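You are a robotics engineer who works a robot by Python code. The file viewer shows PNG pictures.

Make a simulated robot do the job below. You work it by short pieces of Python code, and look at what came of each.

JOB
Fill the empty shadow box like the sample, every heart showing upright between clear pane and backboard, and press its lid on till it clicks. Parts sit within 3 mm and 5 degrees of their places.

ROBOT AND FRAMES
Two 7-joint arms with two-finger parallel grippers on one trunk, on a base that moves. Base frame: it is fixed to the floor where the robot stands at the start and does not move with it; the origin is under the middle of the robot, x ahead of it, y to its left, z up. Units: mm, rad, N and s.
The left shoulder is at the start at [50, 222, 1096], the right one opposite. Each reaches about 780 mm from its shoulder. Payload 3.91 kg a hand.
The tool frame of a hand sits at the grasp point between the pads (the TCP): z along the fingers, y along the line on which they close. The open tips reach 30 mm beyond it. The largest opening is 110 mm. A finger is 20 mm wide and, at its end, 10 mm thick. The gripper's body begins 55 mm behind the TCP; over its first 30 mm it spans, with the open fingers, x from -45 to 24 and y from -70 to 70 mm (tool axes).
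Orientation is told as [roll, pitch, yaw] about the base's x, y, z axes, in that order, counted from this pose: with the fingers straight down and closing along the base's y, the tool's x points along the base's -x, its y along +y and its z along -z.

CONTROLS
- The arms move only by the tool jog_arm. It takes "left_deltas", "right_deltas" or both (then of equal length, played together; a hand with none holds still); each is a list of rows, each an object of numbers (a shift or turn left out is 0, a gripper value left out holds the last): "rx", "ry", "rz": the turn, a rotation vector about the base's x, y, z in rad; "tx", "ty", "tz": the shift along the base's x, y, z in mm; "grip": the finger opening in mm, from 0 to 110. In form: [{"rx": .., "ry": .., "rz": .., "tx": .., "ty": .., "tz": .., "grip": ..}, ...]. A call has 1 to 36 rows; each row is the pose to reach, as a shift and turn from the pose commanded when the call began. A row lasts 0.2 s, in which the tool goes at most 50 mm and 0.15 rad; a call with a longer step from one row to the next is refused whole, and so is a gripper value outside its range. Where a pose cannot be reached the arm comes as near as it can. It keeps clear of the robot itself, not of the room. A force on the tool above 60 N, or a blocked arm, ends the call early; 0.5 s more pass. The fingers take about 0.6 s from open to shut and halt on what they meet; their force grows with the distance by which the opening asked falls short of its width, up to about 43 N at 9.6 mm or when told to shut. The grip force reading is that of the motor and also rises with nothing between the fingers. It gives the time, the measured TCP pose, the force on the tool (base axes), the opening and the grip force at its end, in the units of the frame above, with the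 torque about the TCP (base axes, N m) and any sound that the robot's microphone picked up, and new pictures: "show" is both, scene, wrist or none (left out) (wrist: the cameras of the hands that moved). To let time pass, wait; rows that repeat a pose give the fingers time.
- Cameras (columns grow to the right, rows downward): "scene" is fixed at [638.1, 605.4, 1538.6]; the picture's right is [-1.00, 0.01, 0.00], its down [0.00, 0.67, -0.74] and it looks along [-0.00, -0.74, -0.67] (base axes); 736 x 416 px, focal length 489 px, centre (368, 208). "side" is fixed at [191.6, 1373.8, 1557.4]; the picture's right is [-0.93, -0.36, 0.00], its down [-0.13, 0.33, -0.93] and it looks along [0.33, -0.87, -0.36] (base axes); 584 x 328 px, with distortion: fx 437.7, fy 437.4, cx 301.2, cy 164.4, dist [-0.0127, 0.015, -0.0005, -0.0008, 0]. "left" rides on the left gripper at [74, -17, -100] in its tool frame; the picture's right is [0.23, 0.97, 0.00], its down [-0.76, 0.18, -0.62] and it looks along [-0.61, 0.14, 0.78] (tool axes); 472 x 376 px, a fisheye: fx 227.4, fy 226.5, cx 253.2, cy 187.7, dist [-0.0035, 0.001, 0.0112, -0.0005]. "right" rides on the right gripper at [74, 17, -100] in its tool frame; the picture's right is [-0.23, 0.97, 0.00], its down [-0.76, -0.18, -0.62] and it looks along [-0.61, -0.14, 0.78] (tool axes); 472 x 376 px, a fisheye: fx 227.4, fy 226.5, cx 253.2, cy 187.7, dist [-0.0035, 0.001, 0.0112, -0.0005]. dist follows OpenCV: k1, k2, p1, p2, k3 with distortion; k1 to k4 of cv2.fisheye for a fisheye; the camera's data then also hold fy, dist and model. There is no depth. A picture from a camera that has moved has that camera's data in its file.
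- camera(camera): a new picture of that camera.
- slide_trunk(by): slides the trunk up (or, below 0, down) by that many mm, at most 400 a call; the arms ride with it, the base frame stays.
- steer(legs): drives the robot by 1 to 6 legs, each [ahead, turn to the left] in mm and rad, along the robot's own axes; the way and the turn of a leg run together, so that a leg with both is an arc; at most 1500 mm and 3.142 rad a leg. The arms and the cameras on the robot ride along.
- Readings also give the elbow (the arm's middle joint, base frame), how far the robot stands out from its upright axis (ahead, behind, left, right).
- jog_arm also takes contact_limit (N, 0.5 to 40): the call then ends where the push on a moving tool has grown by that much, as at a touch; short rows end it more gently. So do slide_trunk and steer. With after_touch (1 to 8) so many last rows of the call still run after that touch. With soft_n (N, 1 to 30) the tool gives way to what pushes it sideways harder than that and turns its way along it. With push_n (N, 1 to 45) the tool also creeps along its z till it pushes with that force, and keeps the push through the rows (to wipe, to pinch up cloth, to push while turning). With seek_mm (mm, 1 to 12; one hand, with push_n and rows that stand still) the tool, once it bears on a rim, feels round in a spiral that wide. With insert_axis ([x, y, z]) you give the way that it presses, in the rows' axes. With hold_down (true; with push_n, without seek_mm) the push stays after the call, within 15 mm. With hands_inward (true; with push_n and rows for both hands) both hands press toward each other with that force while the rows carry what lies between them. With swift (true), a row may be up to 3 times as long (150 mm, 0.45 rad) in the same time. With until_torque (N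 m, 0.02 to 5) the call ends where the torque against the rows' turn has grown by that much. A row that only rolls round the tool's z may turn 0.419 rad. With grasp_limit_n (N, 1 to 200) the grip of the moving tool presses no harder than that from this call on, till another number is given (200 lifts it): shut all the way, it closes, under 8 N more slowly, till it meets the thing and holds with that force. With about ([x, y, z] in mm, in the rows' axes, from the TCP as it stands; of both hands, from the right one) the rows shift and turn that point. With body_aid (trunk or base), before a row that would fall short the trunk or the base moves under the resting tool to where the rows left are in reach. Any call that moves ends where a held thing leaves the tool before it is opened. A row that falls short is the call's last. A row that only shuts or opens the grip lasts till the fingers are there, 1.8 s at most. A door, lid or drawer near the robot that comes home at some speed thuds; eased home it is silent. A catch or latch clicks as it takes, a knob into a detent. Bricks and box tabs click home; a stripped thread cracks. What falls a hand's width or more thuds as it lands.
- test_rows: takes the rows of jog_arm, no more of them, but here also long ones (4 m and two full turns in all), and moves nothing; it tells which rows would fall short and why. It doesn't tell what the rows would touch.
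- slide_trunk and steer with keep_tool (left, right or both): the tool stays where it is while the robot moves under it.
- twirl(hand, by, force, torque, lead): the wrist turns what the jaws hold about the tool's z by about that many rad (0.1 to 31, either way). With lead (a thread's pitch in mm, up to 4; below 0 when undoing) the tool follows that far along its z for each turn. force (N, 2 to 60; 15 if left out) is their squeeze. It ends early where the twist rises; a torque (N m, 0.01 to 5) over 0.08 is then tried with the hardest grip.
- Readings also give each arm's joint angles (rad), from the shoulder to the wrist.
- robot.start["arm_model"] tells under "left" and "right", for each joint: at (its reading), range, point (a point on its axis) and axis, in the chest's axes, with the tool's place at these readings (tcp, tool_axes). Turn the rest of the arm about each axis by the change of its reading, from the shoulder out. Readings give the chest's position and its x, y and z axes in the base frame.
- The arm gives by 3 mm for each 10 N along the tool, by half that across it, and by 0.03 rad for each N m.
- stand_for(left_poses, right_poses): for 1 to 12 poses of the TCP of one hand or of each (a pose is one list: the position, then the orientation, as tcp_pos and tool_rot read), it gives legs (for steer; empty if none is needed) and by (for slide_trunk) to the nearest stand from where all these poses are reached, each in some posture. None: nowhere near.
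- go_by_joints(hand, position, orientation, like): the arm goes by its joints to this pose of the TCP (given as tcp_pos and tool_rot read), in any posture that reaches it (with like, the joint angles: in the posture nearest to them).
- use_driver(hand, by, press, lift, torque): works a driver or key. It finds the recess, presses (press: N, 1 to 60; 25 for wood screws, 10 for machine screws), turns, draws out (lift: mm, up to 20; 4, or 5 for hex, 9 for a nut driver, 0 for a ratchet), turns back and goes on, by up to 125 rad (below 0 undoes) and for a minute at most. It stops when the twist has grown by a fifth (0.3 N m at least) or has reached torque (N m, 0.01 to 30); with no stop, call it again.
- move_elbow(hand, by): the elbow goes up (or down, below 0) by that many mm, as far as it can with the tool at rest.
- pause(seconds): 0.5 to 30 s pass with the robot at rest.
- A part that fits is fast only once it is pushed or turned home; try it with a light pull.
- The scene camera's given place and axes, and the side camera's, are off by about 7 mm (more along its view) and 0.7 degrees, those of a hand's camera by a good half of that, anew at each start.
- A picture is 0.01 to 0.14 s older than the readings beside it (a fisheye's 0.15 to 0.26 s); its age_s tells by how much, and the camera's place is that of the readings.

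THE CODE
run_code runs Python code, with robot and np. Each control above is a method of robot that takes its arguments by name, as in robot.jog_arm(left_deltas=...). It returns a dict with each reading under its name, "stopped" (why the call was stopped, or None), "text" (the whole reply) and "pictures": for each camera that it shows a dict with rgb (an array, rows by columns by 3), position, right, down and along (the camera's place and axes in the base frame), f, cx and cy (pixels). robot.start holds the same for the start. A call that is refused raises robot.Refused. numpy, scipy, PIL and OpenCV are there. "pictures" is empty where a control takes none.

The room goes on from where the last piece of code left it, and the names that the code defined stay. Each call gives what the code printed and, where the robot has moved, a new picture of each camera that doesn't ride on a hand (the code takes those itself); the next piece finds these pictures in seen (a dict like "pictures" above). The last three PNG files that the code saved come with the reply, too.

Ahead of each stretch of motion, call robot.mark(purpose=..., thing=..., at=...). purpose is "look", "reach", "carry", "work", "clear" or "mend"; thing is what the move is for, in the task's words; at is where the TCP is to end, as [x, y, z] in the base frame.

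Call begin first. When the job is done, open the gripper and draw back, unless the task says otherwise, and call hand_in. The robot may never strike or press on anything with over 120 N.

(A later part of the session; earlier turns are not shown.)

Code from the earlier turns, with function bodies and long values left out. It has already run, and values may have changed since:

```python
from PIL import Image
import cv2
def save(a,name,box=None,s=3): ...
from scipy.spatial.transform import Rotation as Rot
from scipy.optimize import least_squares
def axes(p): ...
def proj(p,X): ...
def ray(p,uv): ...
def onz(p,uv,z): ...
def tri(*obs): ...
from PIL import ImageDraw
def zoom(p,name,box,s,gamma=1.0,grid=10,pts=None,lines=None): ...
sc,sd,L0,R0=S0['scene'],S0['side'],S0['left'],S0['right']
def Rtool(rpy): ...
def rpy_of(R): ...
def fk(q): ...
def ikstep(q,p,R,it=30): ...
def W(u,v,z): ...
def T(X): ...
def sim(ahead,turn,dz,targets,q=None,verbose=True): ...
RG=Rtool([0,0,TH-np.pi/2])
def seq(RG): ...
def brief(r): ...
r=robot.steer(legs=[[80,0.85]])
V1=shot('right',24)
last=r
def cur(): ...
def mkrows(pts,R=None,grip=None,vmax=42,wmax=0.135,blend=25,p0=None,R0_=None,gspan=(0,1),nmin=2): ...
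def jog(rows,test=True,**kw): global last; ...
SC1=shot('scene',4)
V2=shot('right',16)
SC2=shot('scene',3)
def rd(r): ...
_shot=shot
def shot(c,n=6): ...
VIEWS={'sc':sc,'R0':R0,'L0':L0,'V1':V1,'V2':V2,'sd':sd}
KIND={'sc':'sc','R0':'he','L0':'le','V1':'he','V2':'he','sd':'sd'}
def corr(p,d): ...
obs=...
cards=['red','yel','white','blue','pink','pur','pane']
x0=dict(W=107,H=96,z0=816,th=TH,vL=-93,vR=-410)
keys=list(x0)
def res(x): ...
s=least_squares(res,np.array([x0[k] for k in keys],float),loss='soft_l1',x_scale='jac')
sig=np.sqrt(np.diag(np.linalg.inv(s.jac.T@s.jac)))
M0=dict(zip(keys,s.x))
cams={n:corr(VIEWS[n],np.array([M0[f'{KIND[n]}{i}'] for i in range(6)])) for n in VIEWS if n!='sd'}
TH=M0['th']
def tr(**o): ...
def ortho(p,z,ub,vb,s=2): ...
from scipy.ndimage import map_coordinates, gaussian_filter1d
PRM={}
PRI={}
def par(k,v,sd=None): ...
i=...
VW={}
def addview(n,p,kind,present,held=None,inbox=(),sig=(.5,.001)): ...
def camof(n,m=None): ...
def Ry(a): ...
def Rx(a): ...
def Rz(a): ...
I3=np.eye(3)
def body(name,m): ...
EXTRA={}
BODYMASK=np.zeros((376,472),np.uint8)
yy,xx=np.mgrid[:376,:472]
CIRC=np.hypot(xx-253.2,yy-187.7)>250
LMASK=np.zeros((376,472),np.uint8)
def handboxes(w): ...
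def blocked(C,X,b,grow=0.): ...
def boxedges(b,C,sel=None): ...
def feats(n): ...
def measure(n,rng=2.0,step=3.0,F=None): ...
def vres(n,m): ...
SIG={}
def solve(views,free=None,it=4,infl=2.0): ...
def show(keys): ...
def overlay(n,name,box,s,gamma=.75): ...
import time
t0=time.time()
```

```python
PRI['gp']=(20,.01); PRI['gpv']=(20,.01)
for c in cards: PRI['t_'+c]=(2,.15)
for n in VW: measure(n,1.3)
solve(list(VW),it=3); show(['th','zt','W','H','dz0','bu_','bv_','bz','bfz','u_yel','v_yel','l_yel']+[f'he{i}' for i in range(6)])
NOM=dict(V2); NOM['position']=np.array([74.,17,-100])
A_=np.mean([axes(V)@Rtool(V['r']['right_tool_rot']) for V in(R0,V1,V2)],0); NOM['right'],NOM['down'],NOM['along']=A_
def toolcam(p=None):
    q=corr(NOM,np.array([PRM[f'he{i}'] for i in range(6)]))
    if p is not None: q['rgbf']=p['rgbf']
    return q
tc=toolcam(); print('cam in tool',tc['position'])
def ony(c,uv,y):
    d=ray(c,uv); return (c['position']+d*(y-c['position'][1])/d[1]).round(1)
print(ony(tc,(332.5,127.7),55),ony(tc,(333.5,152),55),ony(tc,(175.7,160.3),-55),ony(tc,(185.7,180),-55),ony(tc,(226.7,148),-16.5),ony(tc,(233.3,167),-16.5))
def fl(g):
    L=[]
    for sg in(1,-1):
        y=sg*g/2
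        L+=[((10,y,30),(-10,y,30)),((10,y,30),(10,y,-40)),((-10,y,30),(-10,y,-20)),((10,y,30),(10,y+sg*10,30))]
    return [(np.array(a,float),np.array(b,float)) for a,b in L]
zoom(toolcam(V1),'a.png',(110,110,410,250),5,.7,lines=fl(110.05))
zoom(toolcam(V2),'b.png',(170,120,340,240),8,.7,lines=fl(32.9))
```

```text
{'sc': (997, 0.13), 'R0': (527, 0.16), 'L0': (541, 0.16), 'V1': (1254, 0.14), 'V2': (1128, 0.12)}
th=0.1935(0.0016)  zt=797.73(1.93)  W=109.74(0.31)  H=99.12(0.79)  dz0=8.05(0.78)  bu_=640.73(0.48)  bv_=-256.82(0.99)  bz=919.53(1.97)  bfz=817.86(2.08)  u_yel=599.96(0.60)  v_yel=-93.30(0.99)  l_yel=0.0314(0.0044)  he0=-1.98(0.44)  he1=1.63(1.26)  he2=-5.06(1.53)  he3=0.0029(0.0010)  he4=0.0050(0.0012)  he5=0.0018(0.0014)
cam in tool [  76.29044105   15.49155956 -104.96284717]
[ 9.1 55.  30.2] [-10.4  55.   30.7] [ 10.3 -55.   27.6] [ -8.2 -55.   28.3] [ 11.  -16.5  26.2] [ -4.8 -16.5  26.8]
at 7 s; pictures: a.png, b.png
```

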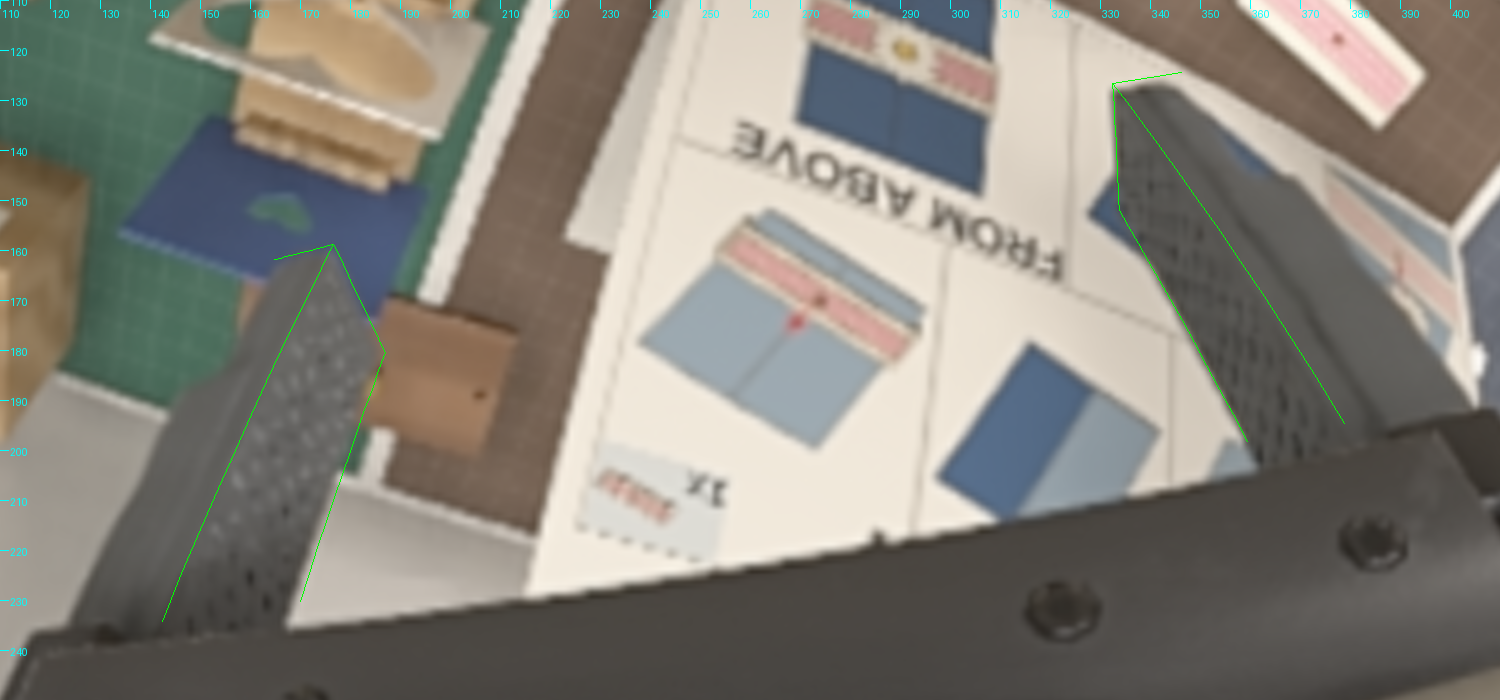

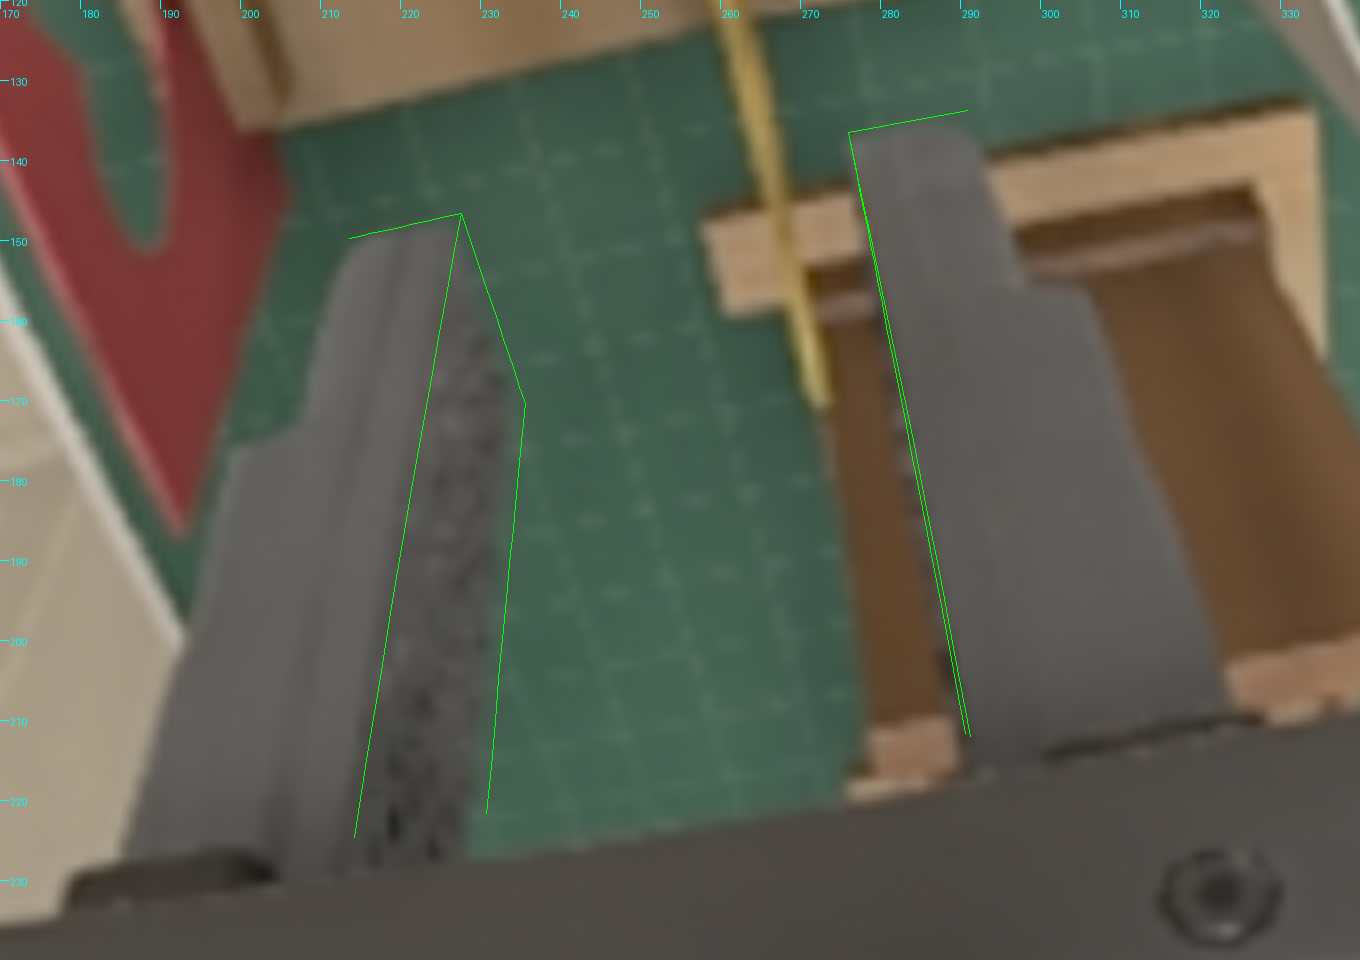

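```python
def toolpose(n,m=None):
    m=m or PRM
    c=camof(n,m); t=corr(NOM,np.array([m[f'he{i}'] for i in range(6)]))
    R=axes(c).T@axes(t); return c['position']-R@t['position'],R
def upd():
    global TH,RG
    TH=PRM['th']; RG=Rtool([0,0,TH-np.pi/2])
def where(n):
    p,R=toolpose(n); print(n,'tcp uvz',T(p).round(2),'rot err(u,v,z)',T(Rot.from_matrix(R@RG.T).as_rotvec()).round(4),'| read',T(VW[n]['p']['r']['right_tcp_pos']).round(1),[round(PRM[f'{n}_{i}'],2 if i<3 else 4) for i in range(6)]); return p,R
upd(); p,R=where('V2')
tgt=W(600.3,-93.3,920)
robot.mark(purpose='reach',thing='backboard',at=tgt.tolist())
jog(mkrows([W(600.3,-93.3,955),tgt],RG,grip=22,p0=p,R0_=R,vmax=20))
V3=shot('right',12); addview('V3',V3,'he',cards)
for rng in(2,1.3):
    measure('V3',rng); solve(list(VW),it=2)
upd(); where('V3'); show(['th','zt','W','H','dz0','bu_','bv_','bz','bfz','u_yel','v_yel','l_yel']+[f'he{i}' for i in range(6)])
overlay('V3','a.png',(0,0,472,300),3)
```

```text
V2 tcp uvz [596.6  -98.89 984.48] rot err(u,v,z) [ 0.0002  0.0022 -0.0101] | read [595.7 -97.6 984.5] [np.float64(-0.18), np.float64(0.3), np.float64(-0.35), np.float64(-0.0006), np.float64(-0.0006), np.float64(0.0008)]
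{'stopped': None, 'time_s': 8.5, 'tcp_pos': [605.8, 24.5, 920.2], 'tool_rot': [-0.002, -0.002, -1.371], 'ft_force': [-0.4, -1.0, -0.5], 'wrist_torque': [-0.02, 0.01, -0.01], 'finger_gap': 22.9, 'gripper_force': 0.0, 'joint angles': [-0.246, 2.26, -0.173, 1.993, -1.037, 0.944, -0.649]}
 uvz [599.2 -92.5 920.2] elbow [ 442. -272. 1273.] {"right joints allow a turn about the tool's z of": [3.84, -2.443]}
{'sc': (997, 0.13), 'R0': (527, 0.18), 'L0': (541, 0.18), 'V1': (1254, 0.15), 'V2': (1128, 0.14), 'V3': (748, 0.16)}
{'sc': (997, 0.13), 'R0': (527, 0.19), 'L0': (541, 0.18), 'V1': (1254, 0.15), 'V2': (1128, 0.13), 'V3': (751, 0.15)}
V3 tcp uvz [599.86 -92.99 921.01] rot err(u,v,z) [-0.0013  0.0015  0.0041] | read [599.2 -92.8 920.2] [np.float64(-0.05), np.float64(0.6), np.float64(-0.4), np.float64(-0.0014), np.float64(0.0022), np.float64(0.0008)]
th=0.1940(0.0016)  zt=797.09(1.92)  W=109.88(0.27)  H=99.06(0.67)  dz0=8.81(0.67)  bu_=640.60(0.44)  bv_=-256.74(0.98)  bz=918.95(1.96)  bfz=817.12(2.05)  u_yel=599.70(0.51)  v_yel=-93.28(0.97)  l_yel=0.0344(0.0035)  he0=-2.13(0.40)  he1=1.65(1.25)  he2=-5.02(1.52)  he3=0.0029(0.0010)  he4=0.0063(0.0011)  he5=0.0021(0.0013)
at 9 s; pictures: scene, side, a.png
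```

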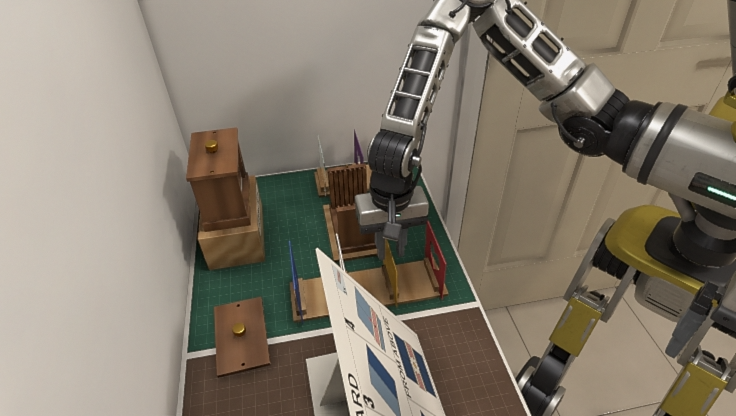

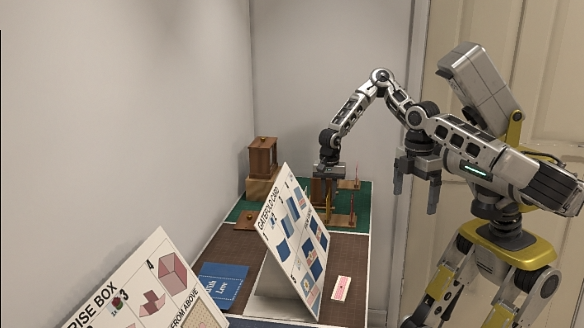

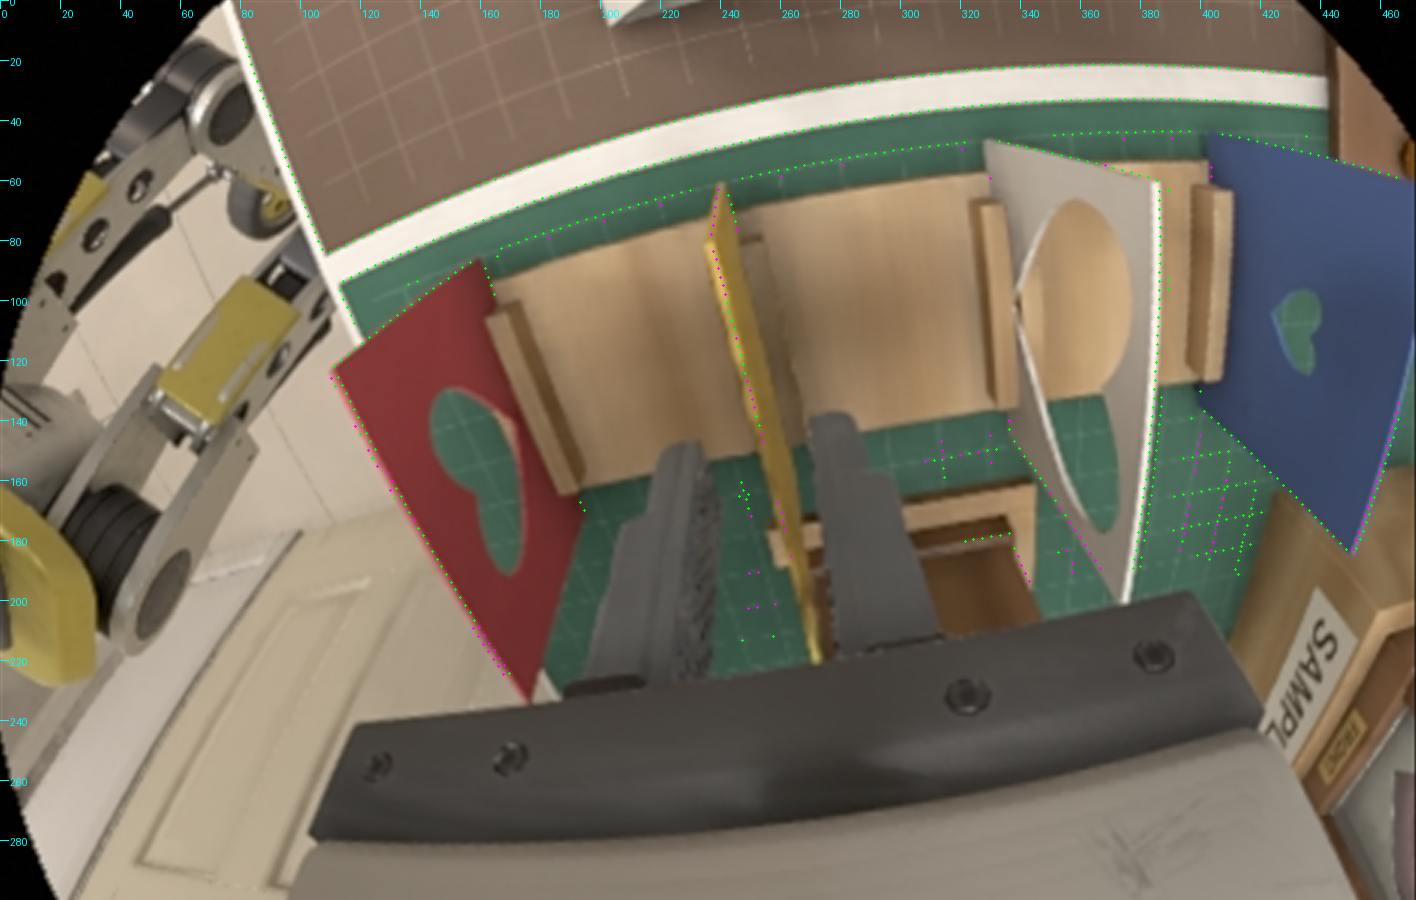

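```python
for i in range(2):
    p_=robot.camera(camera='right')['pictures']['right']; print(p_['position'],p_['right'],p_['along'])
for n in VW:
    if VW[n]['kind']!='sc':
        for i in range(6): PRI[f'{n}_{i}']=(0,.8 if i<3 else .0025)
for rng in(2.5,2,1.5,1.3):
    for n in VW: measure(n,rng if n=='V3' else 1.3)
    solve(list(VW),it=3,infl=1.5)
upd()
for n in ['R0','V1','V2','V3']: where(n)
show(['th','zt','W','H','dz0','bu_','bv_','by','bz','bfz','u_yel','v_yel','l_yel']+[f'he{i}' for i in range(6)])
overlay('V3','a.png',(60,0,472,260),3.6)
```

```text
[ 608.8  100.7 1020.2] [ 0.9995 -0.0318 -0.0015] [-0.021  -0.6241 -0.7811]
[ 608.8  100.7 1020.2] [ 0.9995 -0.0318 -0.0015] [-0.021  -0.6241 -0.7811]
{'sc': (998, 0.13), 'R0': (522, 0.18), 'L0': (533, 0.17), 'V1': (1255, 0.15), 'V2': (1116, 0.14), 'V3': (810, 0.17)}
{'sc': (1000, 0.13), 'R0': (521, 0.17), 'L0': (537, 0.18), 'V1': (1257, 0.15), 'V2': (1116, 0.14), 'V3': (808, 0.16)}
{'sc': (1000, 0.13), 'R0': (522, 0.17), 'L0': (539, 0.18), 'V1': (1254, 0.15), 'V2': (1115, 0.13), 'V3': (794, 0.15)}
{'sc': (1001, 0.13), 'R0': (521, 0.17), 'L0': (537, 0.18), 'V1': (1253, 0.15), 'V2': (1115, 0.14), 'V3': (786, 0.15)}
R0 tcp uvz [ 321.19 -375.27 1147.13] rot err(u,v,z) [0.0014 0.0028 1.3777] | read [ 321.7 -375.6 1147.4] [np.float64(0.52), np.float64(-0.4), np.float64(0.82), np.float64(0.0015), np.float64(-0.0008), np.float64(-0.0004)]
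V1 tcp uvz [ 569.82   11.32 1147.22] rot err(u,v,z) [5.0000e-04 3.1000e-03 2.2265e+00] | read [ 569.8   12.8 1147.8] [np.float64(-0.35), np.float64(-0.41), np.float64(0.07), np.float64(0.0013), np.float64(0.0009), np.float64(-0.0009)]
V2 tcp uvz [596.77 -98.57 984.35] rot err(u,v,z) [ 0.0014  0.0049 -0.0111] | read [595.7 -97.5 984.5] [np.float64(0.31), np.float64(0.07), np.float64(-0.42), np.float64(-0.0001), np.float64(-0.0035), np.float64(-0.0002)]
V3 tcp uvz [599.63 -92.6  921.59] rot err(u,v,z) [-0.0026 -0.0005  0.0052] | read [599.2 -92.4 920.2] [np.float64(-0.61), np.float64(0.88), np.float64(-0.82), np.float64(-0.0022), np.float64(0.0042), np.float64(0.0018)]
th=0.1934(0.0020)  zt=797.21(1.93)  W=109.90(0.21)  H=99.67(0.51)  dz0=8.43(0.51)  bu_=640.46(0.55)  bv_=-256.64(1.17)  by=-0.0004(0.0020)  bz=919.06(1.95)  bfz=817.17(2.00)  u_yel=599.38(0.58)  v_yel=-93.14(1.17)  l_yel=0.0403(0.0023)  he0=-1.76(0.54)  he1=1.90(1.28)  he2=-5.00(1.54)  he3=0.0031(0.0014)  he4=0.0051(0.0017)  he5=0.0021(0.0019)
at 9 s; pictures: a.png
```

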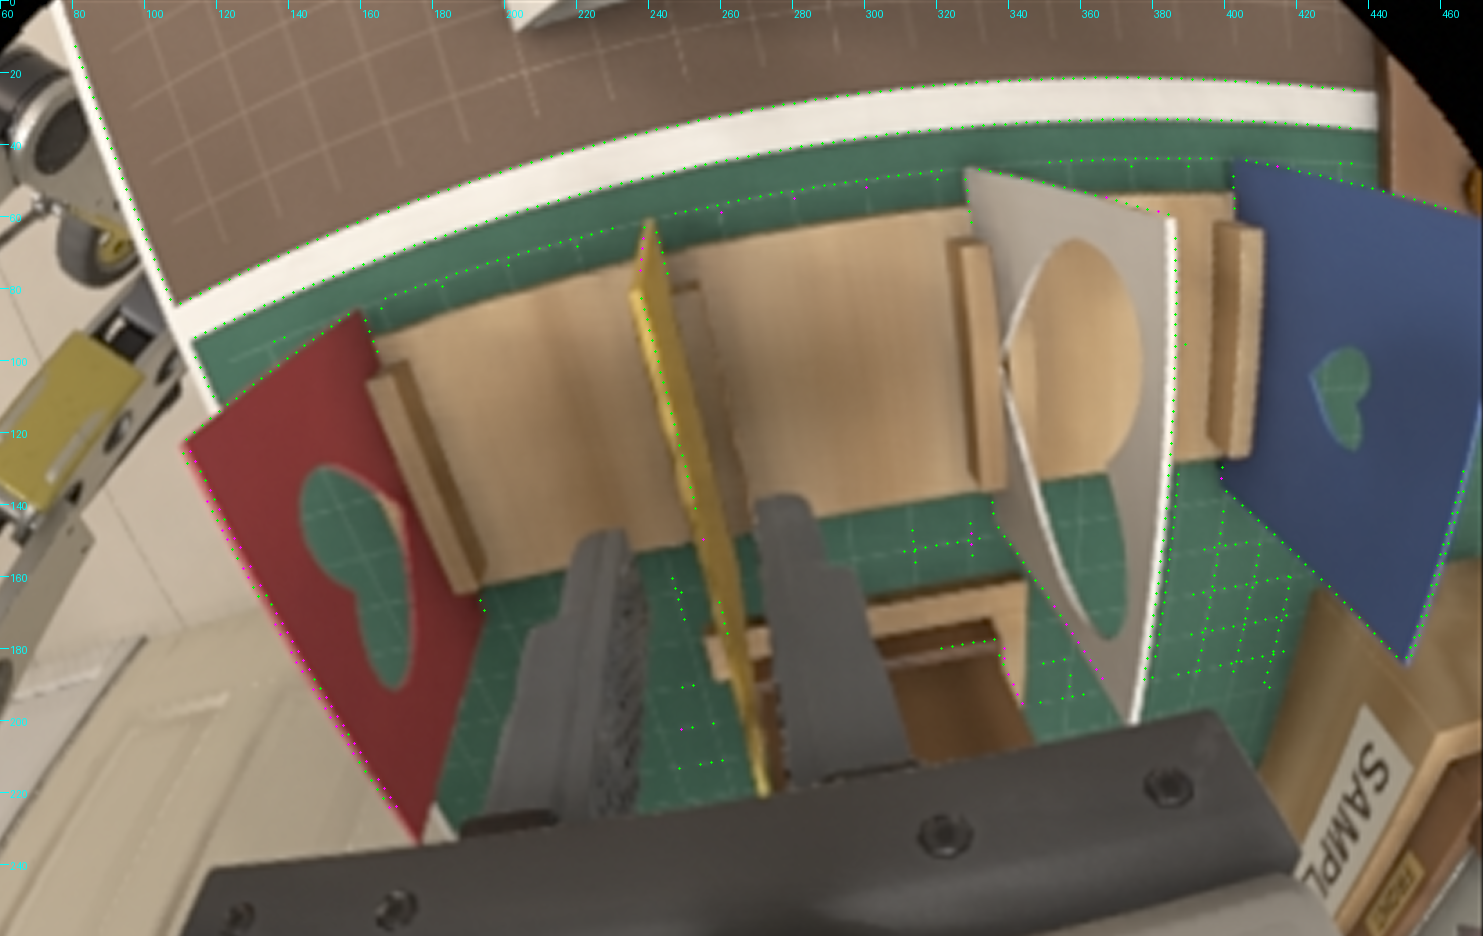

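```python
for k in('he','le','sc'):
    par(k+'_f',0,.006); par(k+'_a',0,.003); par(k+'_cx',0,1.5); par(k+'_cy',0,1.5); par(k+'_k',0,.006)
def intr(q,k,m):
    f0=q['f']; fy0=q.get('fy',f0)
    q['f']=f0*(1+m[k+'_f']); q['fy']=fy0*(1+m[k+'_f']+m[k+'_a']); q['cx']=q['cx']+m[k+'_cx']; q['cy']=q['cy']+m[k+'_cy']
    if 'dist' in q: q['dist']=np.array(q['dist'])+np.array([m[k+'_k'],0,0,0])
    return q
def camof(n,m=None):
    m=m or PRM; w=VW[n]; d=np.array([m[f"{w['kind']}{i}"]+m.get(f'{n}_{i}',0) for i in range(6)])
    return intr(corr(w['p'],d),w['kind'],m)
def toolcam(p=None):
    q=intr(corr(NOM,np.array([PRM[f'he{i}'] for i in range(6)])),'he',PRM)
    if p is not None: q['rgbf']=p['rgbf']
    return q
for rng in(2,1.5,1.3,1.3):
    for n in VW: measure(n,rng)
    solve(list(VW),it=3,infl=1.5)
upd()
for n in ['R0','V1','V2','V3']: where(n)
show(['th','zt','W','H','dz0','bu_','bv_','by','bz','bfz','u_yel','v_yel','l_yel']+[f'he{i}' for i in range(6)]+[k+s_ for k in('he','le','sc') for s_ in('_f','_a','_cx','_cy','_k')])
show([a+c for c in cards for a in('u_','v_','l_','y_','t_')])
overlay('V3','a.png',(60,0,472,260),3.6)
def planeimg(n,fn,ar,br,s=8):
    A,B=np.meshgrid(np.arange(ar[0],ar[1],1/s),np.arange(br[1],br[0],-1/s)); X=fn(A.ravel(),B.ravel())@Rz(TH).T
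    q=proj(camof(n),X).reshape(A.shape+(2,)).astype(np.float32); return cv2.remap(VW[n]['p']['rgbf'],q[...,0],q[...,1],cv2.INTER_CUBIC)
ims=[]
for n in('sc','V1'):
    o=planeimg(n,lambda a,b:np.stack([a+PRM['bu_'],np.full(a.size,PRM['bv_']-52),b],1),(-50,50),(840,930),7); ims.append(o)
    pr=gaussian_filter1d(o[7*30:7*60].mean((0,2)),3); us=np.arange(-50,50,1/7)
    print(n,[round(us[i],1) for i in range(1,len(pr)-1) if pr[i]<pr[i-1] and pr[i]<=pr[i+1] and pr[i]<np.median(pr)])
Image.fromarray(np.clip(np.hstack(ims)*2,0,255).astype(np.uint8)).save('b.png')
```

```text
{'sc': (1005, 0.13), 'R0': (524, 0.17), 'L0': (536, 0.17), 'V1': (1255, 0.15), 'V2': (1119, 0.13), 'V3': (801, 0.16)}
{'sc': (999, 0.13), 'R0': (525, 0.16), 'L0': (539, 0.17), 'V1': (1257, 0.15), 'V2': (1119, 0.13), 'V3': (796, 0.15)}
{'sc': (999, 0.13), 'R0': (527, 0.16), 'L0': (533, 0.17), 'V1': (1256, 0.15), 'V2': (1113, 0.12), 'V3': (784, 0.14)}
{'sc': (1000, 0.13), 'R0': (528, 0.15), 'L0': (530, 0.17), 'V1': (1258, 0.15), 'V2': (1114, 0.12), 'V3': (787, 0.14)}
R0 tcp uvz [ 320.75 -375.67 1147.  ] rot err(u,v,z) [1.2000e-03 1.7000e-03 1.3769e+00] | read [ 321.4 -375.9 1147.4] [np.float64(0.26), np.float64(-0.62), np.float64(0.87), np.float64(0.0009), np.float64(-0.0001), np.float64(0.0001)]
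V1 tcp uvz [ 569.93   10.99 1147.3 ] rot err(u,v,z) [2.0000e-04 3.4000e-03 2.2255e+00] | read [ 569.8   12.3 1147.8] [np.float64(-0.21), np.float64(-0.24), np.float64(0.11), np.float64(0.0013), np.float64(0.0006), np.float64(-0.001)]
V2 tcp uvz [596.77 -98.96 984.36] rot err(u,v,z) [ 0.0015  0.0052 -0.0117] | read [595.6 -98.  984.5] [np.float64(0.38), np.float64(-0.02), np.float64(-0.51), np.float64(0.0), np.float64(-0.0036), np.float64(-0.0005)]
V3 tcp uvz [599.63 -93.11 921.59] rot err(u,v,z) [-0.0019 -0.0006  0.0045] | read [599.1 -92.9 920.2] [np.float64(-0.54), np.float64(0.96), np.float64(-0.83), np.float64(-0.0015), np.float64(0.0043), np.float64(0.0017)]
th=0.1943(0.0020)  zt=796.16(2.05)  W=109.95(0.21)  H=99.88(0.51)  dz0=8.69(0.51)  bu_=640.54(0.58)  bv_=-256.98(1.19)  by=-0.0007(0.0020)  bz=918.07(2.07)  bfz=816.17(2.11)  u_yel=599.56(0.60)  v_yel=-93.37(1.18)  l_yel=0.0404(0.0023)  he0=-1.63(0.56)  he1=1.15(1.36)  he2=-4.98(1.66)  he3=0.0035(0.0020)  he4=0.0065(0.0025)  he5=0.0018(0.0020)  he_f=0.0026(0.0015)  he_a=-0.0001(0.0006)  he_cx=0.24(0.50)  he_cy=-0.12(0.44)  he_k=-0.0011(0.0007)  le_f=0.0065(0.0043)  le_a=-0.0016(0.0018)  le_cx=-0.95(1.05)  le_cy=0.35(0.85)  le_k=-0.0040(0.0026)  sc_f=-0.0007(0.0034)  sc_a=-0.0005(0.0018)  sc_cx=0.68(1.21)  sc_cy=-0.70(1.30)  sc_k=0.0000(0.0060)
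u_red=515.12(0.62)  v_red=-93.92(1.16)  l_red=0.0284(0.0028)  y_red=-0.0002(0.0022)  t_red=1.7532(0.1000)  u_yel=599.56(0.60)  v_yel=-93.37(1.18)  l_yel=0.0404(0.0023)  y_yel=-0.0019(0.0019)  t_yel=2.0856(0.0959)  u_white=684.67(0.63)  v_white=-93.83(1.16)  l_white=0.0404(0.0029)  y_white=-0.0017(0.0017)  t_white=2.0560(0.0895)  u_blue=770.13(0.71)  v_blue=-93.71(1.16)  l_blue=0.0260(0.0045)  y_blue=0.0016(0.0034)  t_blue=1.9956(0.1279)  u_pink=513.90(0.75)  v_pink=-419.27(1.20)  l_pink=0.0420(0.0060)  y_pink=0.0024(0.0041)  t_pink=1.9647(0.1404)  u_pur=599.83(0.83)  v_pur=-419.50(1.25)  l_pur=-0.0219(0.0076)  y_pur=0.0032(0.0048)  t_pur=1.9067(0.1448)  u_pane=685.00(1.10)  v_pane=-417.87(2.79)  l_pane=-0.0418(0.0111)  y_pane=-0.0045(0.0068)  t_pane=1.9546(0.1474)
sc [np.float64(-36.3), np.float64(-30.4), np.float64(-26.0), np.float64(-20.6), np.float64(-10.9), np.float64(-0.4), np.float64(9.6), np.float64(19.7), np.float64(24.7), np.float64(29.4), np.float64(38.6)]
V1 [np.float64(-40.6), np.float64(-34.9), np.float64(-29.3), np.float64(-19.1), np.float64(-9.0), np.float64(1.1), np.float64(11.0), np.float64(21.4), np.float64(31.1)]
at 9 s; pictures: a.png, b.png
```

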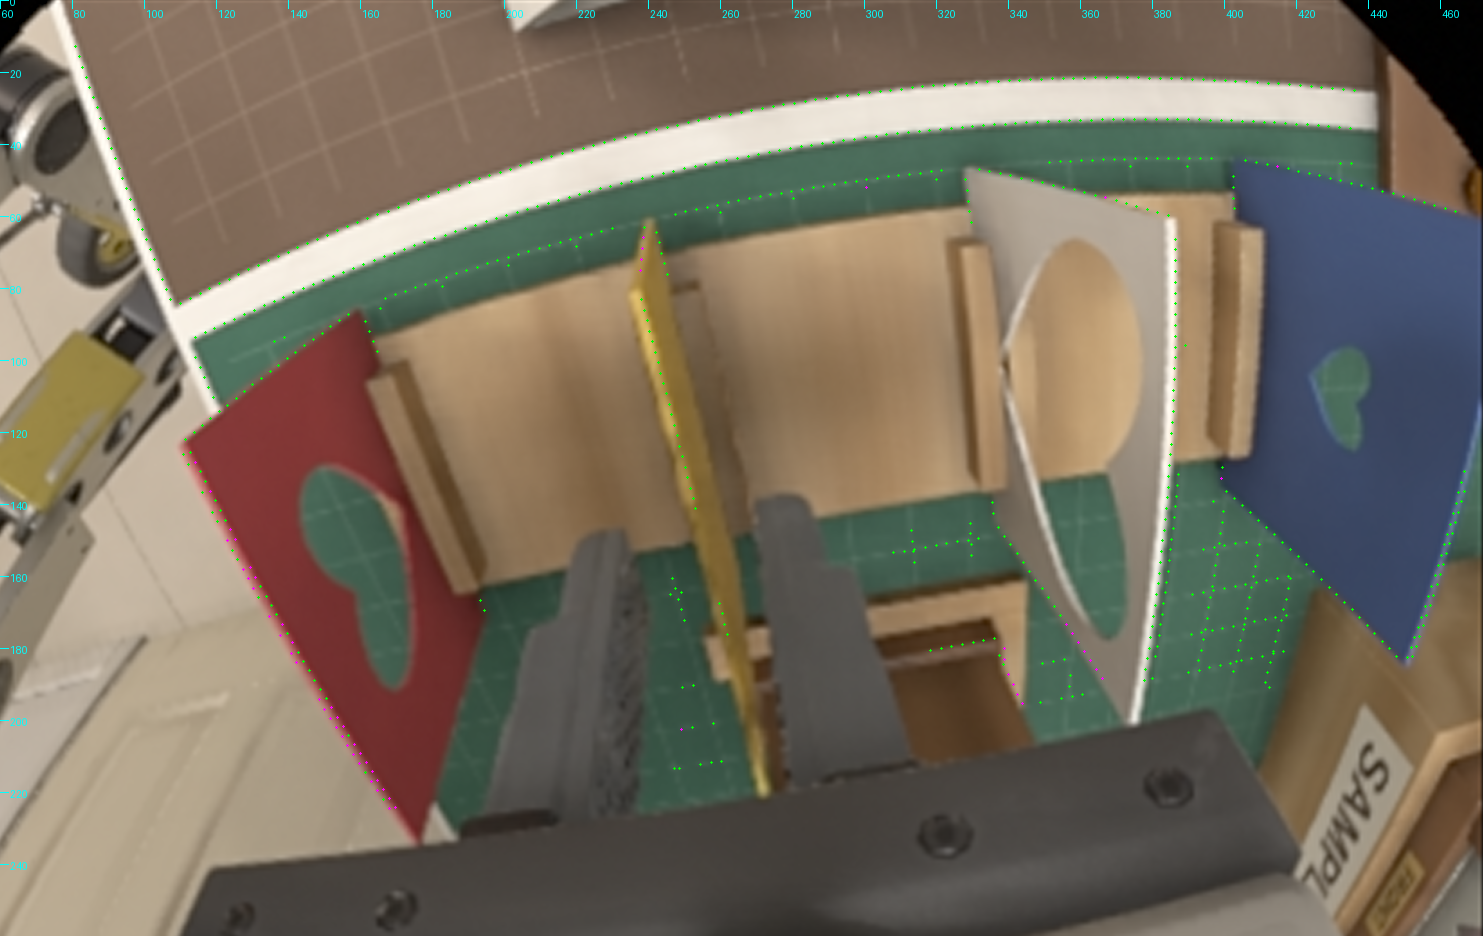

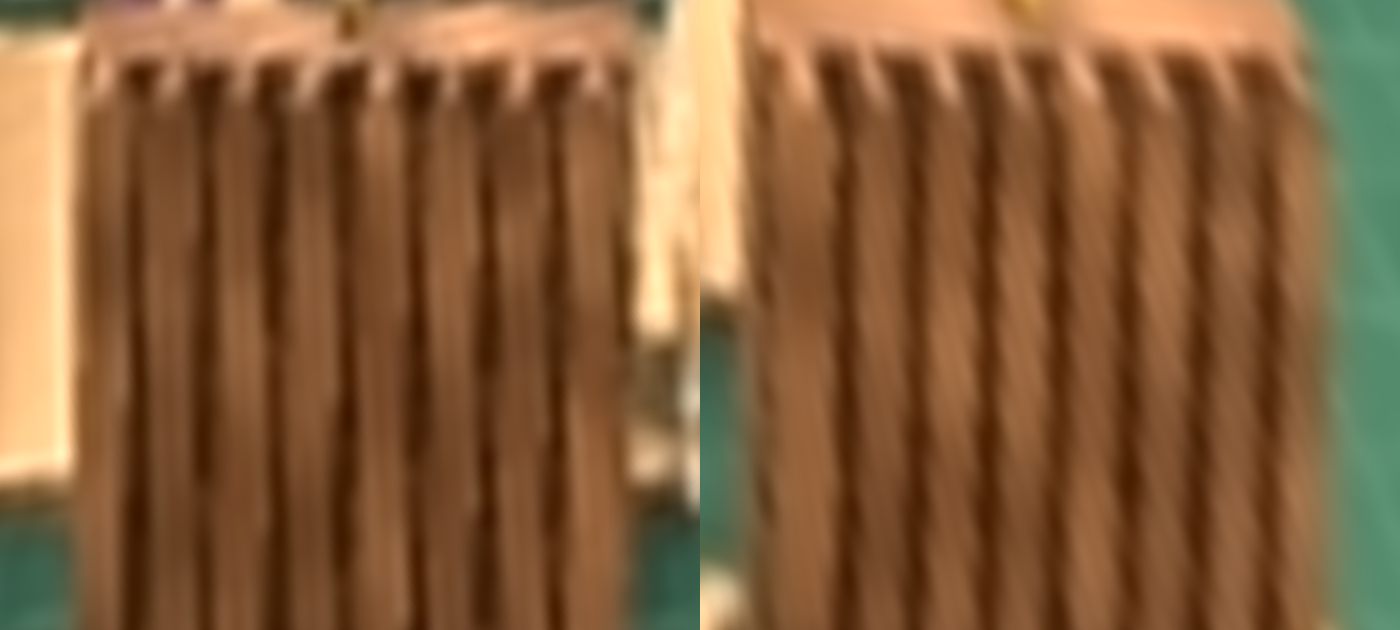

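```python
robot.mark(purpose='reach',thing='backboard',at=tgt.tolist())
jog([dict(grip=0)],test=False,grasp_limit_n=20)
V4=shot('right',12); addview('V4',V4,'he',[c for c in cards if c!='yel'],sig=(.8,.0025))
def addheld(n,c,tag,depth):
    # sheet pose in the tool frame, as seen by the hand camera
    if 'hx_'+tag not in PRM:
        par('hx_'+tag,0,1.5); par('hy_'+tag,0,.7); par('hz_'+tag,30-depth,1.5); par('hp_'+tag,0,.01); par('hr_'+tag,0,.01); par('hw_'+tag,0,.01)
    def fn(m):
        p,R=toolpose(n,m)
        Rc=Rot.from_rotvec([m['hr_'+tag],m['hp_'+tag],m['hw_'+tag]]).as_matrix()@np.array([[0,1,0],[1,0,0],[0,0,-1.]])
        c0=np.array([m['hx_'+tag],m['hy_'+tag],m['hz_'+tag]])-Rc[:,2]*m['H']/2
        return p+R@c0,R@Rc,np.array([m['t_'+c]/2,m['W']/2,m['H']/2])
    nm='held'+n; EXTRA[nm]=fn; VW[n]['occ']=VW[n].get('occ',[])+[nm]
    VW[n]['more']=VW[n].get('more',[])+[lambda n_,C:[(nm,A,B_,'e',.35 if c!='pane' else .6) for A,B_ in boxedges(fn(PRM),C,lambda ax,A,sil:ax!=0 and (sil or (ax==1 and A[2]>0)))]]
addheld('V4','yel','yelA',13.3)
for rng in(2.5,1.8,1.3):
    measure('V4',rng); solve(list(VW),it=2,infl=1.5)
upd(); where('V3'); where('V4'); show([k for k in PRM if k.endswith('yelA')]+['v_yel','zt','dz0','H'])
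overlay('V4','a.png',(60,0,472,260),3.6)
```

```text
{'stopped': None, 'time_s': 9.9, 'tcp_pos': [605.3, 24.5, 920.0], 'tool_rot': [0.005, -0.004, -1.372], 'ft_force': [0.1, -0.2, 1.0], 'wrist_torque': [0.02, 0.01, -0.04], 'finger_gap': 0.4, 'gripper_force': 16.6, 'joint angles': [-0.243, 2.262, -0.176, 2.0, -1.044, 0.937, -0.641]}
 uvz [598.6 -92.8 920. ] elbow [ 441. -273. 1272.] {'left_mean force': [0.04, -0.02, -0.03], 'right_mean force': [0.03, 0.09, 0.02], "right joints allow a turn about the tool's z of": [3.84, -2.443]}
{'sc': (1000, 0.13), 'R0': (528, 0.16), 'L0': (530, 0.17), 'V1': (1258, 0.16), 'V2': (1114, 0.14), 'V3': (787, 0.12), 'V4': (856, 0.15)}
{'sc': (1000, 0.13), 'R0': (528, 0.16), 'L0': (530, 0.17), 'V1': (1258, 0.15), 'V2': (1114, 0.15), 'V3': (787, 0.12), 'V4': (850, 0.12)}
{'sc': (1000, 0.13), 'R0': (528, 0.16), 'L0': (530, 0.17), 'V1': (1258, 0.15), 'V2': (1114, 0.15), 'V3': (787, 0.12), 'V4': (844, 0.12)}
V3 tcp uvz [599.33 -93.37 921.81] rot err(u,v,z) [-0.0021  0.0012  0.0037] | read [599.1 -93.2 920.2] [np.float64(-0.58), np.float64(1.09), np.float64(-0.96), np.float64(-0.0021), np.float64(0.0027), np.float64(0.0009)]
V4 tcp uvz [599.07 -93.22 919.67] rot err(u,v,z) [-0.0026 -0.0048  0.004 ] | read [598.6 -93.1 920. ] [np.float64(-0.1), np.float64(-0.37), np.float64(0.15), np.float64(0.0004), np.float64(0.0024), np.float64(0.0009)]
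hx_yelA=-0.66(0.67)  hy_yelA=-0.32(0.47)  hz_yelA=16.93(1.43)  hp_yelA=0.0037(0.0075)  hr_yelA=-0.0000(0.0036)  hw_yelA=0.0014(0.0046)  v_yel=-93.40(1.16)  zt=796.54(1.88)  dz0=8.27(0.46)  H=100.28(0.46)
at 10 s; pictures: scene, side, a.png
```

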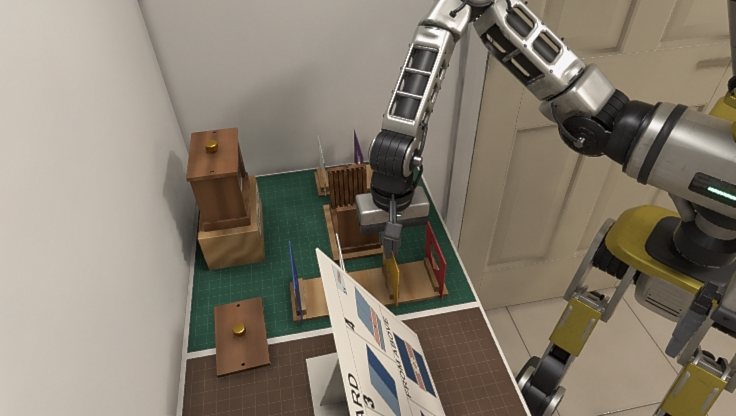

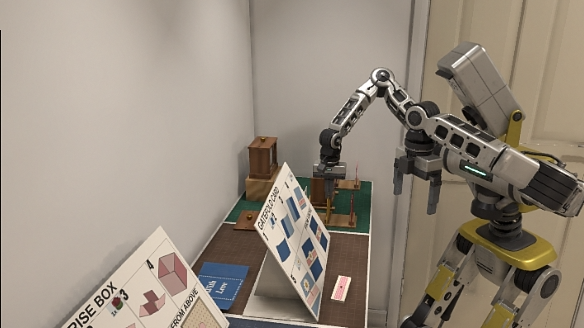

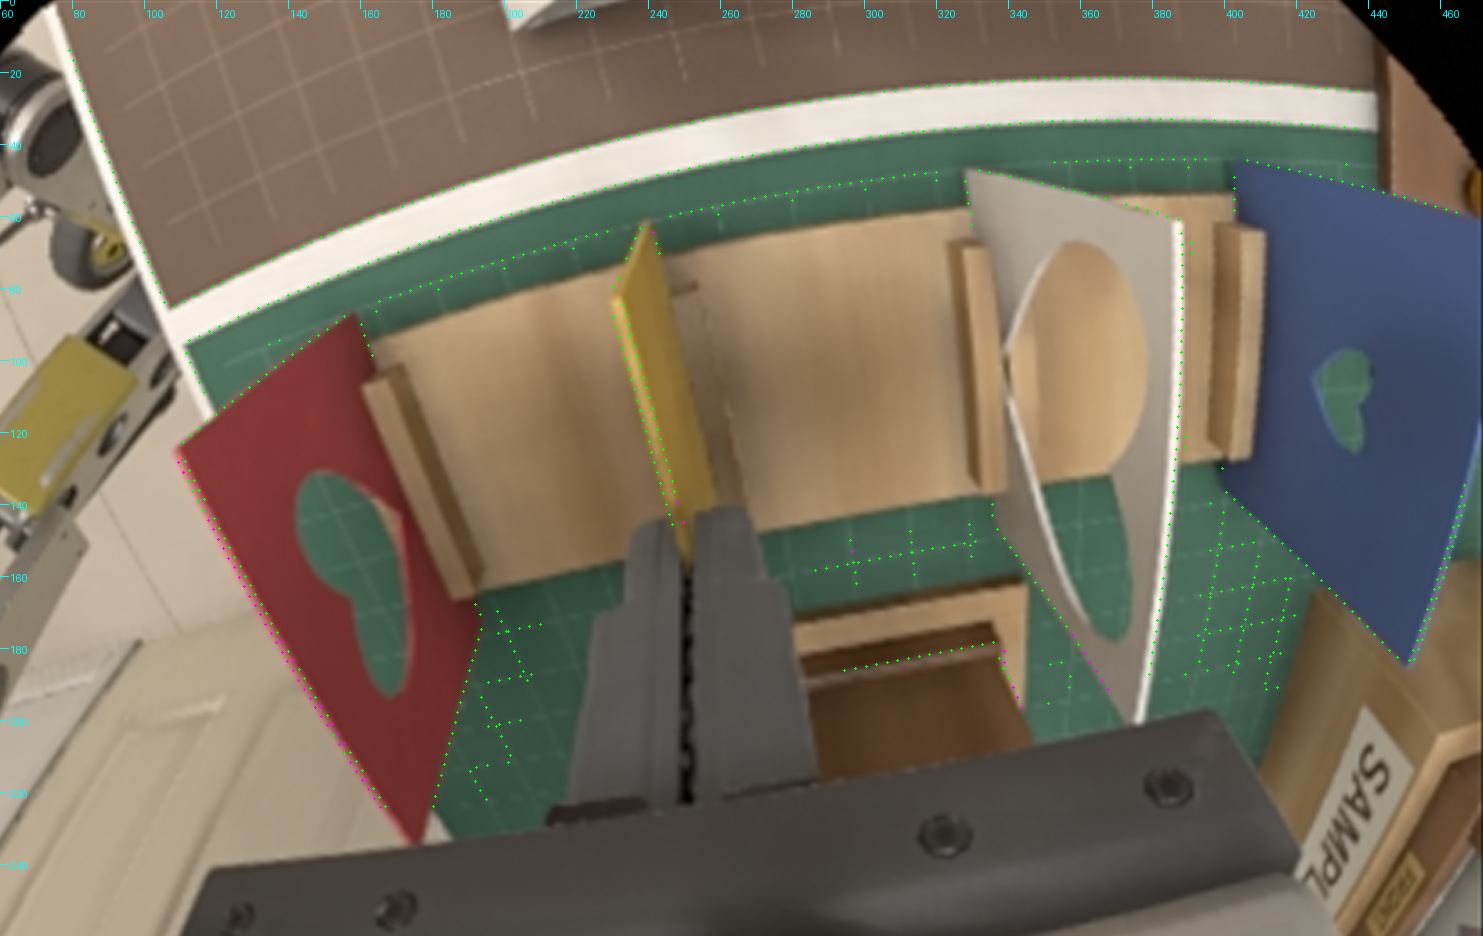

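```python
def heldprior(n,c,tag):
    p,R=toolpose(n)
    top=W(T(p)[0],PRM['v_'+c],PRM['zt']+PRM['dz0']+PRM['H']); l=(top-p)@R
    dn=np.array([0,0,-1.])@R; hp=np.arctan2(dn[0],dn[2])
    for k,v,sd in(('hx_',l[0],.3),('hz_',l[2],.3),('hp_',hp,.002)): par(k+tag,v,sd)
    print('held prior',l.round(2),round(hp,4))
heldprior('V4','yel','yelA')
del VW['V3']
for i in range(6): PRM.pop(f'V3_{i}')
measure('V4',1.5); solve(list(VW),it=3,infl=1.5); upd(); show([k for k in PRM if k.endswith('yelA')]+['bu_','bv_','bz','bfz','by'])
p,R=where('V4'); pu=T(p)
def slot(i): return PRM['bu_']+10*(i-4),PRM['bv_']
su,sv=slot(7); zh=PRM['bz']+9+PRM['H']+PRM['hz_yelA']
tgt=W(su,sv,zh)
robot.mark(purpose='carry',thing='backboard',at=tgt.tolist())
rows=mkrows([W(pu[0],pu[1],zh+22),W(su,sv,zh+22),tgt],None,p0=p,vmax=32,blend=[50,35])
jog(rows+rows[-1:])
V5=shot('right',16); addview('V5',V5,'he',[c for c in cards if c!='yel'],sig=(.8,.0025)); addheld('V5','yel','yelA',15)
for rng in(2.5,1.8,1.3):
    measure('V5',rng); solve(list(VW),it=2,infl=1.5)
upd(); where('V5'); show([k for k in PRM if k.endswith('yelA')]+['bu_','bv_','bz','bfz','by','bhu','bhv','biv'])
def corners(n,i):
    c,R,h=body('held'+n,PRM); su,sv=slot(i)
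    out=[T(c+R@(h*[0,s_,-1]))-[su,sv,PRM['bz']] for s_ in(1,-1)]; print('bottom corners rel. groove',np.round(out,2).tolist()); return np.array(out)
corners('V5',7)
overlay('V5','a.png',(60,0,472,260),3.6); zoom(V5,'b.png',(130,40,300,210),7,.7)
SC=shot('scene',3); zoom(SC,'c.png',(300,100,400,250),7,.7)
```

```text
held prior [-0.15 -0.07 14.59] 0.0027
{'sc': (1000, 0.13), 'R0': (528, 0.16), 'L0': (530, 0.17), 'V1': (1258, 0.15), 'V2': (1114, 0.13), 'V4': (849, 0.14)}
hx_yelA=-0.17(0.28)  hy_yelA=-0.13(0.47)  hz_yelA=14.61(0.30)  hp_yelA=0.0028(0.0020)  hr_yelA=0.0014(0.0028)  hw_yelA=0.0018(0.0047)  bu_=640.11(0.55)  bv_=-256.92(1.17)  bz=919.38(1.81)  bfz=817.73(1.85)  by=-0.0007(0.0020)
V4 tcp uvz [599.14 -93.26 920.13] rot err(u,v,z) [-0.0036 -0.0052  0.0044] | read [598.6 -93.  920. ] [np.float64(-0.08), np.float64(-0.09), np.float64(-0.13), np.float64(-0.0004), np.float64(0.003), np.float64(0.001)]
{'stopped': None, 'time_s': 12.8, 'tcp_pos': [707.7, -120.0, 1042.9], 'tool_rot': [0.003, -0.004, -1.372], 'ft_force': [0.4, 0.3, -1.0], 'wrist_torque': [0.02, -0.01, 0.03], 'finger_gap': 0.4, 'gripper_force': 16.1, 'joint angles': [0.232, 2.117, -0.412, 1.485, -1.033, 1.491, -1.206]}
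 uvz [ 671.2 -254.5 1042.9] elbow [ 396. -341. 1246.] {"right joints allow a turn about the tool's z of": [4.538, -1.92]}
{'sc': (1000, 0.13), 'R0': (528, 0.16), 'L0': (530, 0.17), 'V1': (1258, 0.16), 'V2': (1114, 0.13), 'V4': (849, 0.13), 'V5': (1655, 0.13)}
{'sc': (1000, 0.13), 'R0': (528, 0.16), 'L0': (530, 0.17), 'V1': (1258, 0.16), 'V2': (1114, 0.13), 'V4': (849, 0.13), 'V5': (1647, 0.12)}
{'sc': (1000, 0.13), 'R0': (528, 0.16), 'L0': (530, 0.17), 'V1': (1258, 0.16), 'V2': (1114, 0.12), 'V4': (849, 0.13), 'V5': (1641, 0.12)}
V5 tcp uvz [ 671.37 -255.69 1042.73] rot err(u,v,z) [-0.0029 -0.0015  0.005 ] | read [ 671.2 -254.5 1042.9] [np.float64(0.27), np.float64(0.44), np.float64(0.94), np.float64(-0.0016), np.float64(-0.0013), np.float64(-0.0016)]
hx_yelA=-0.25(0.27)  hy_yelA=0.08(0.43)  hz_yelA=14.61(0.30)  hp_yelA=0.0027(0.0019)  hr_yelA=0.0020(0.0019)  hw_yelA=0.0023(0.0031)  bu_=640.61(0.42)  bv_=-256.45(1.05)  bz=919.92(1.75)  bfz=817.21(1.74)  by=0.0000(0.0016)  bhu=39.77(0.11)  bhv=65.88(0.17)  biv=56.27(0.30)
bottom corners rel. groove [[0.67, 55.23, 7.76], [0.96, -54.35, 7.79]]
at 13 s; pictures: scene, side, a.png, b.png, c.png
```

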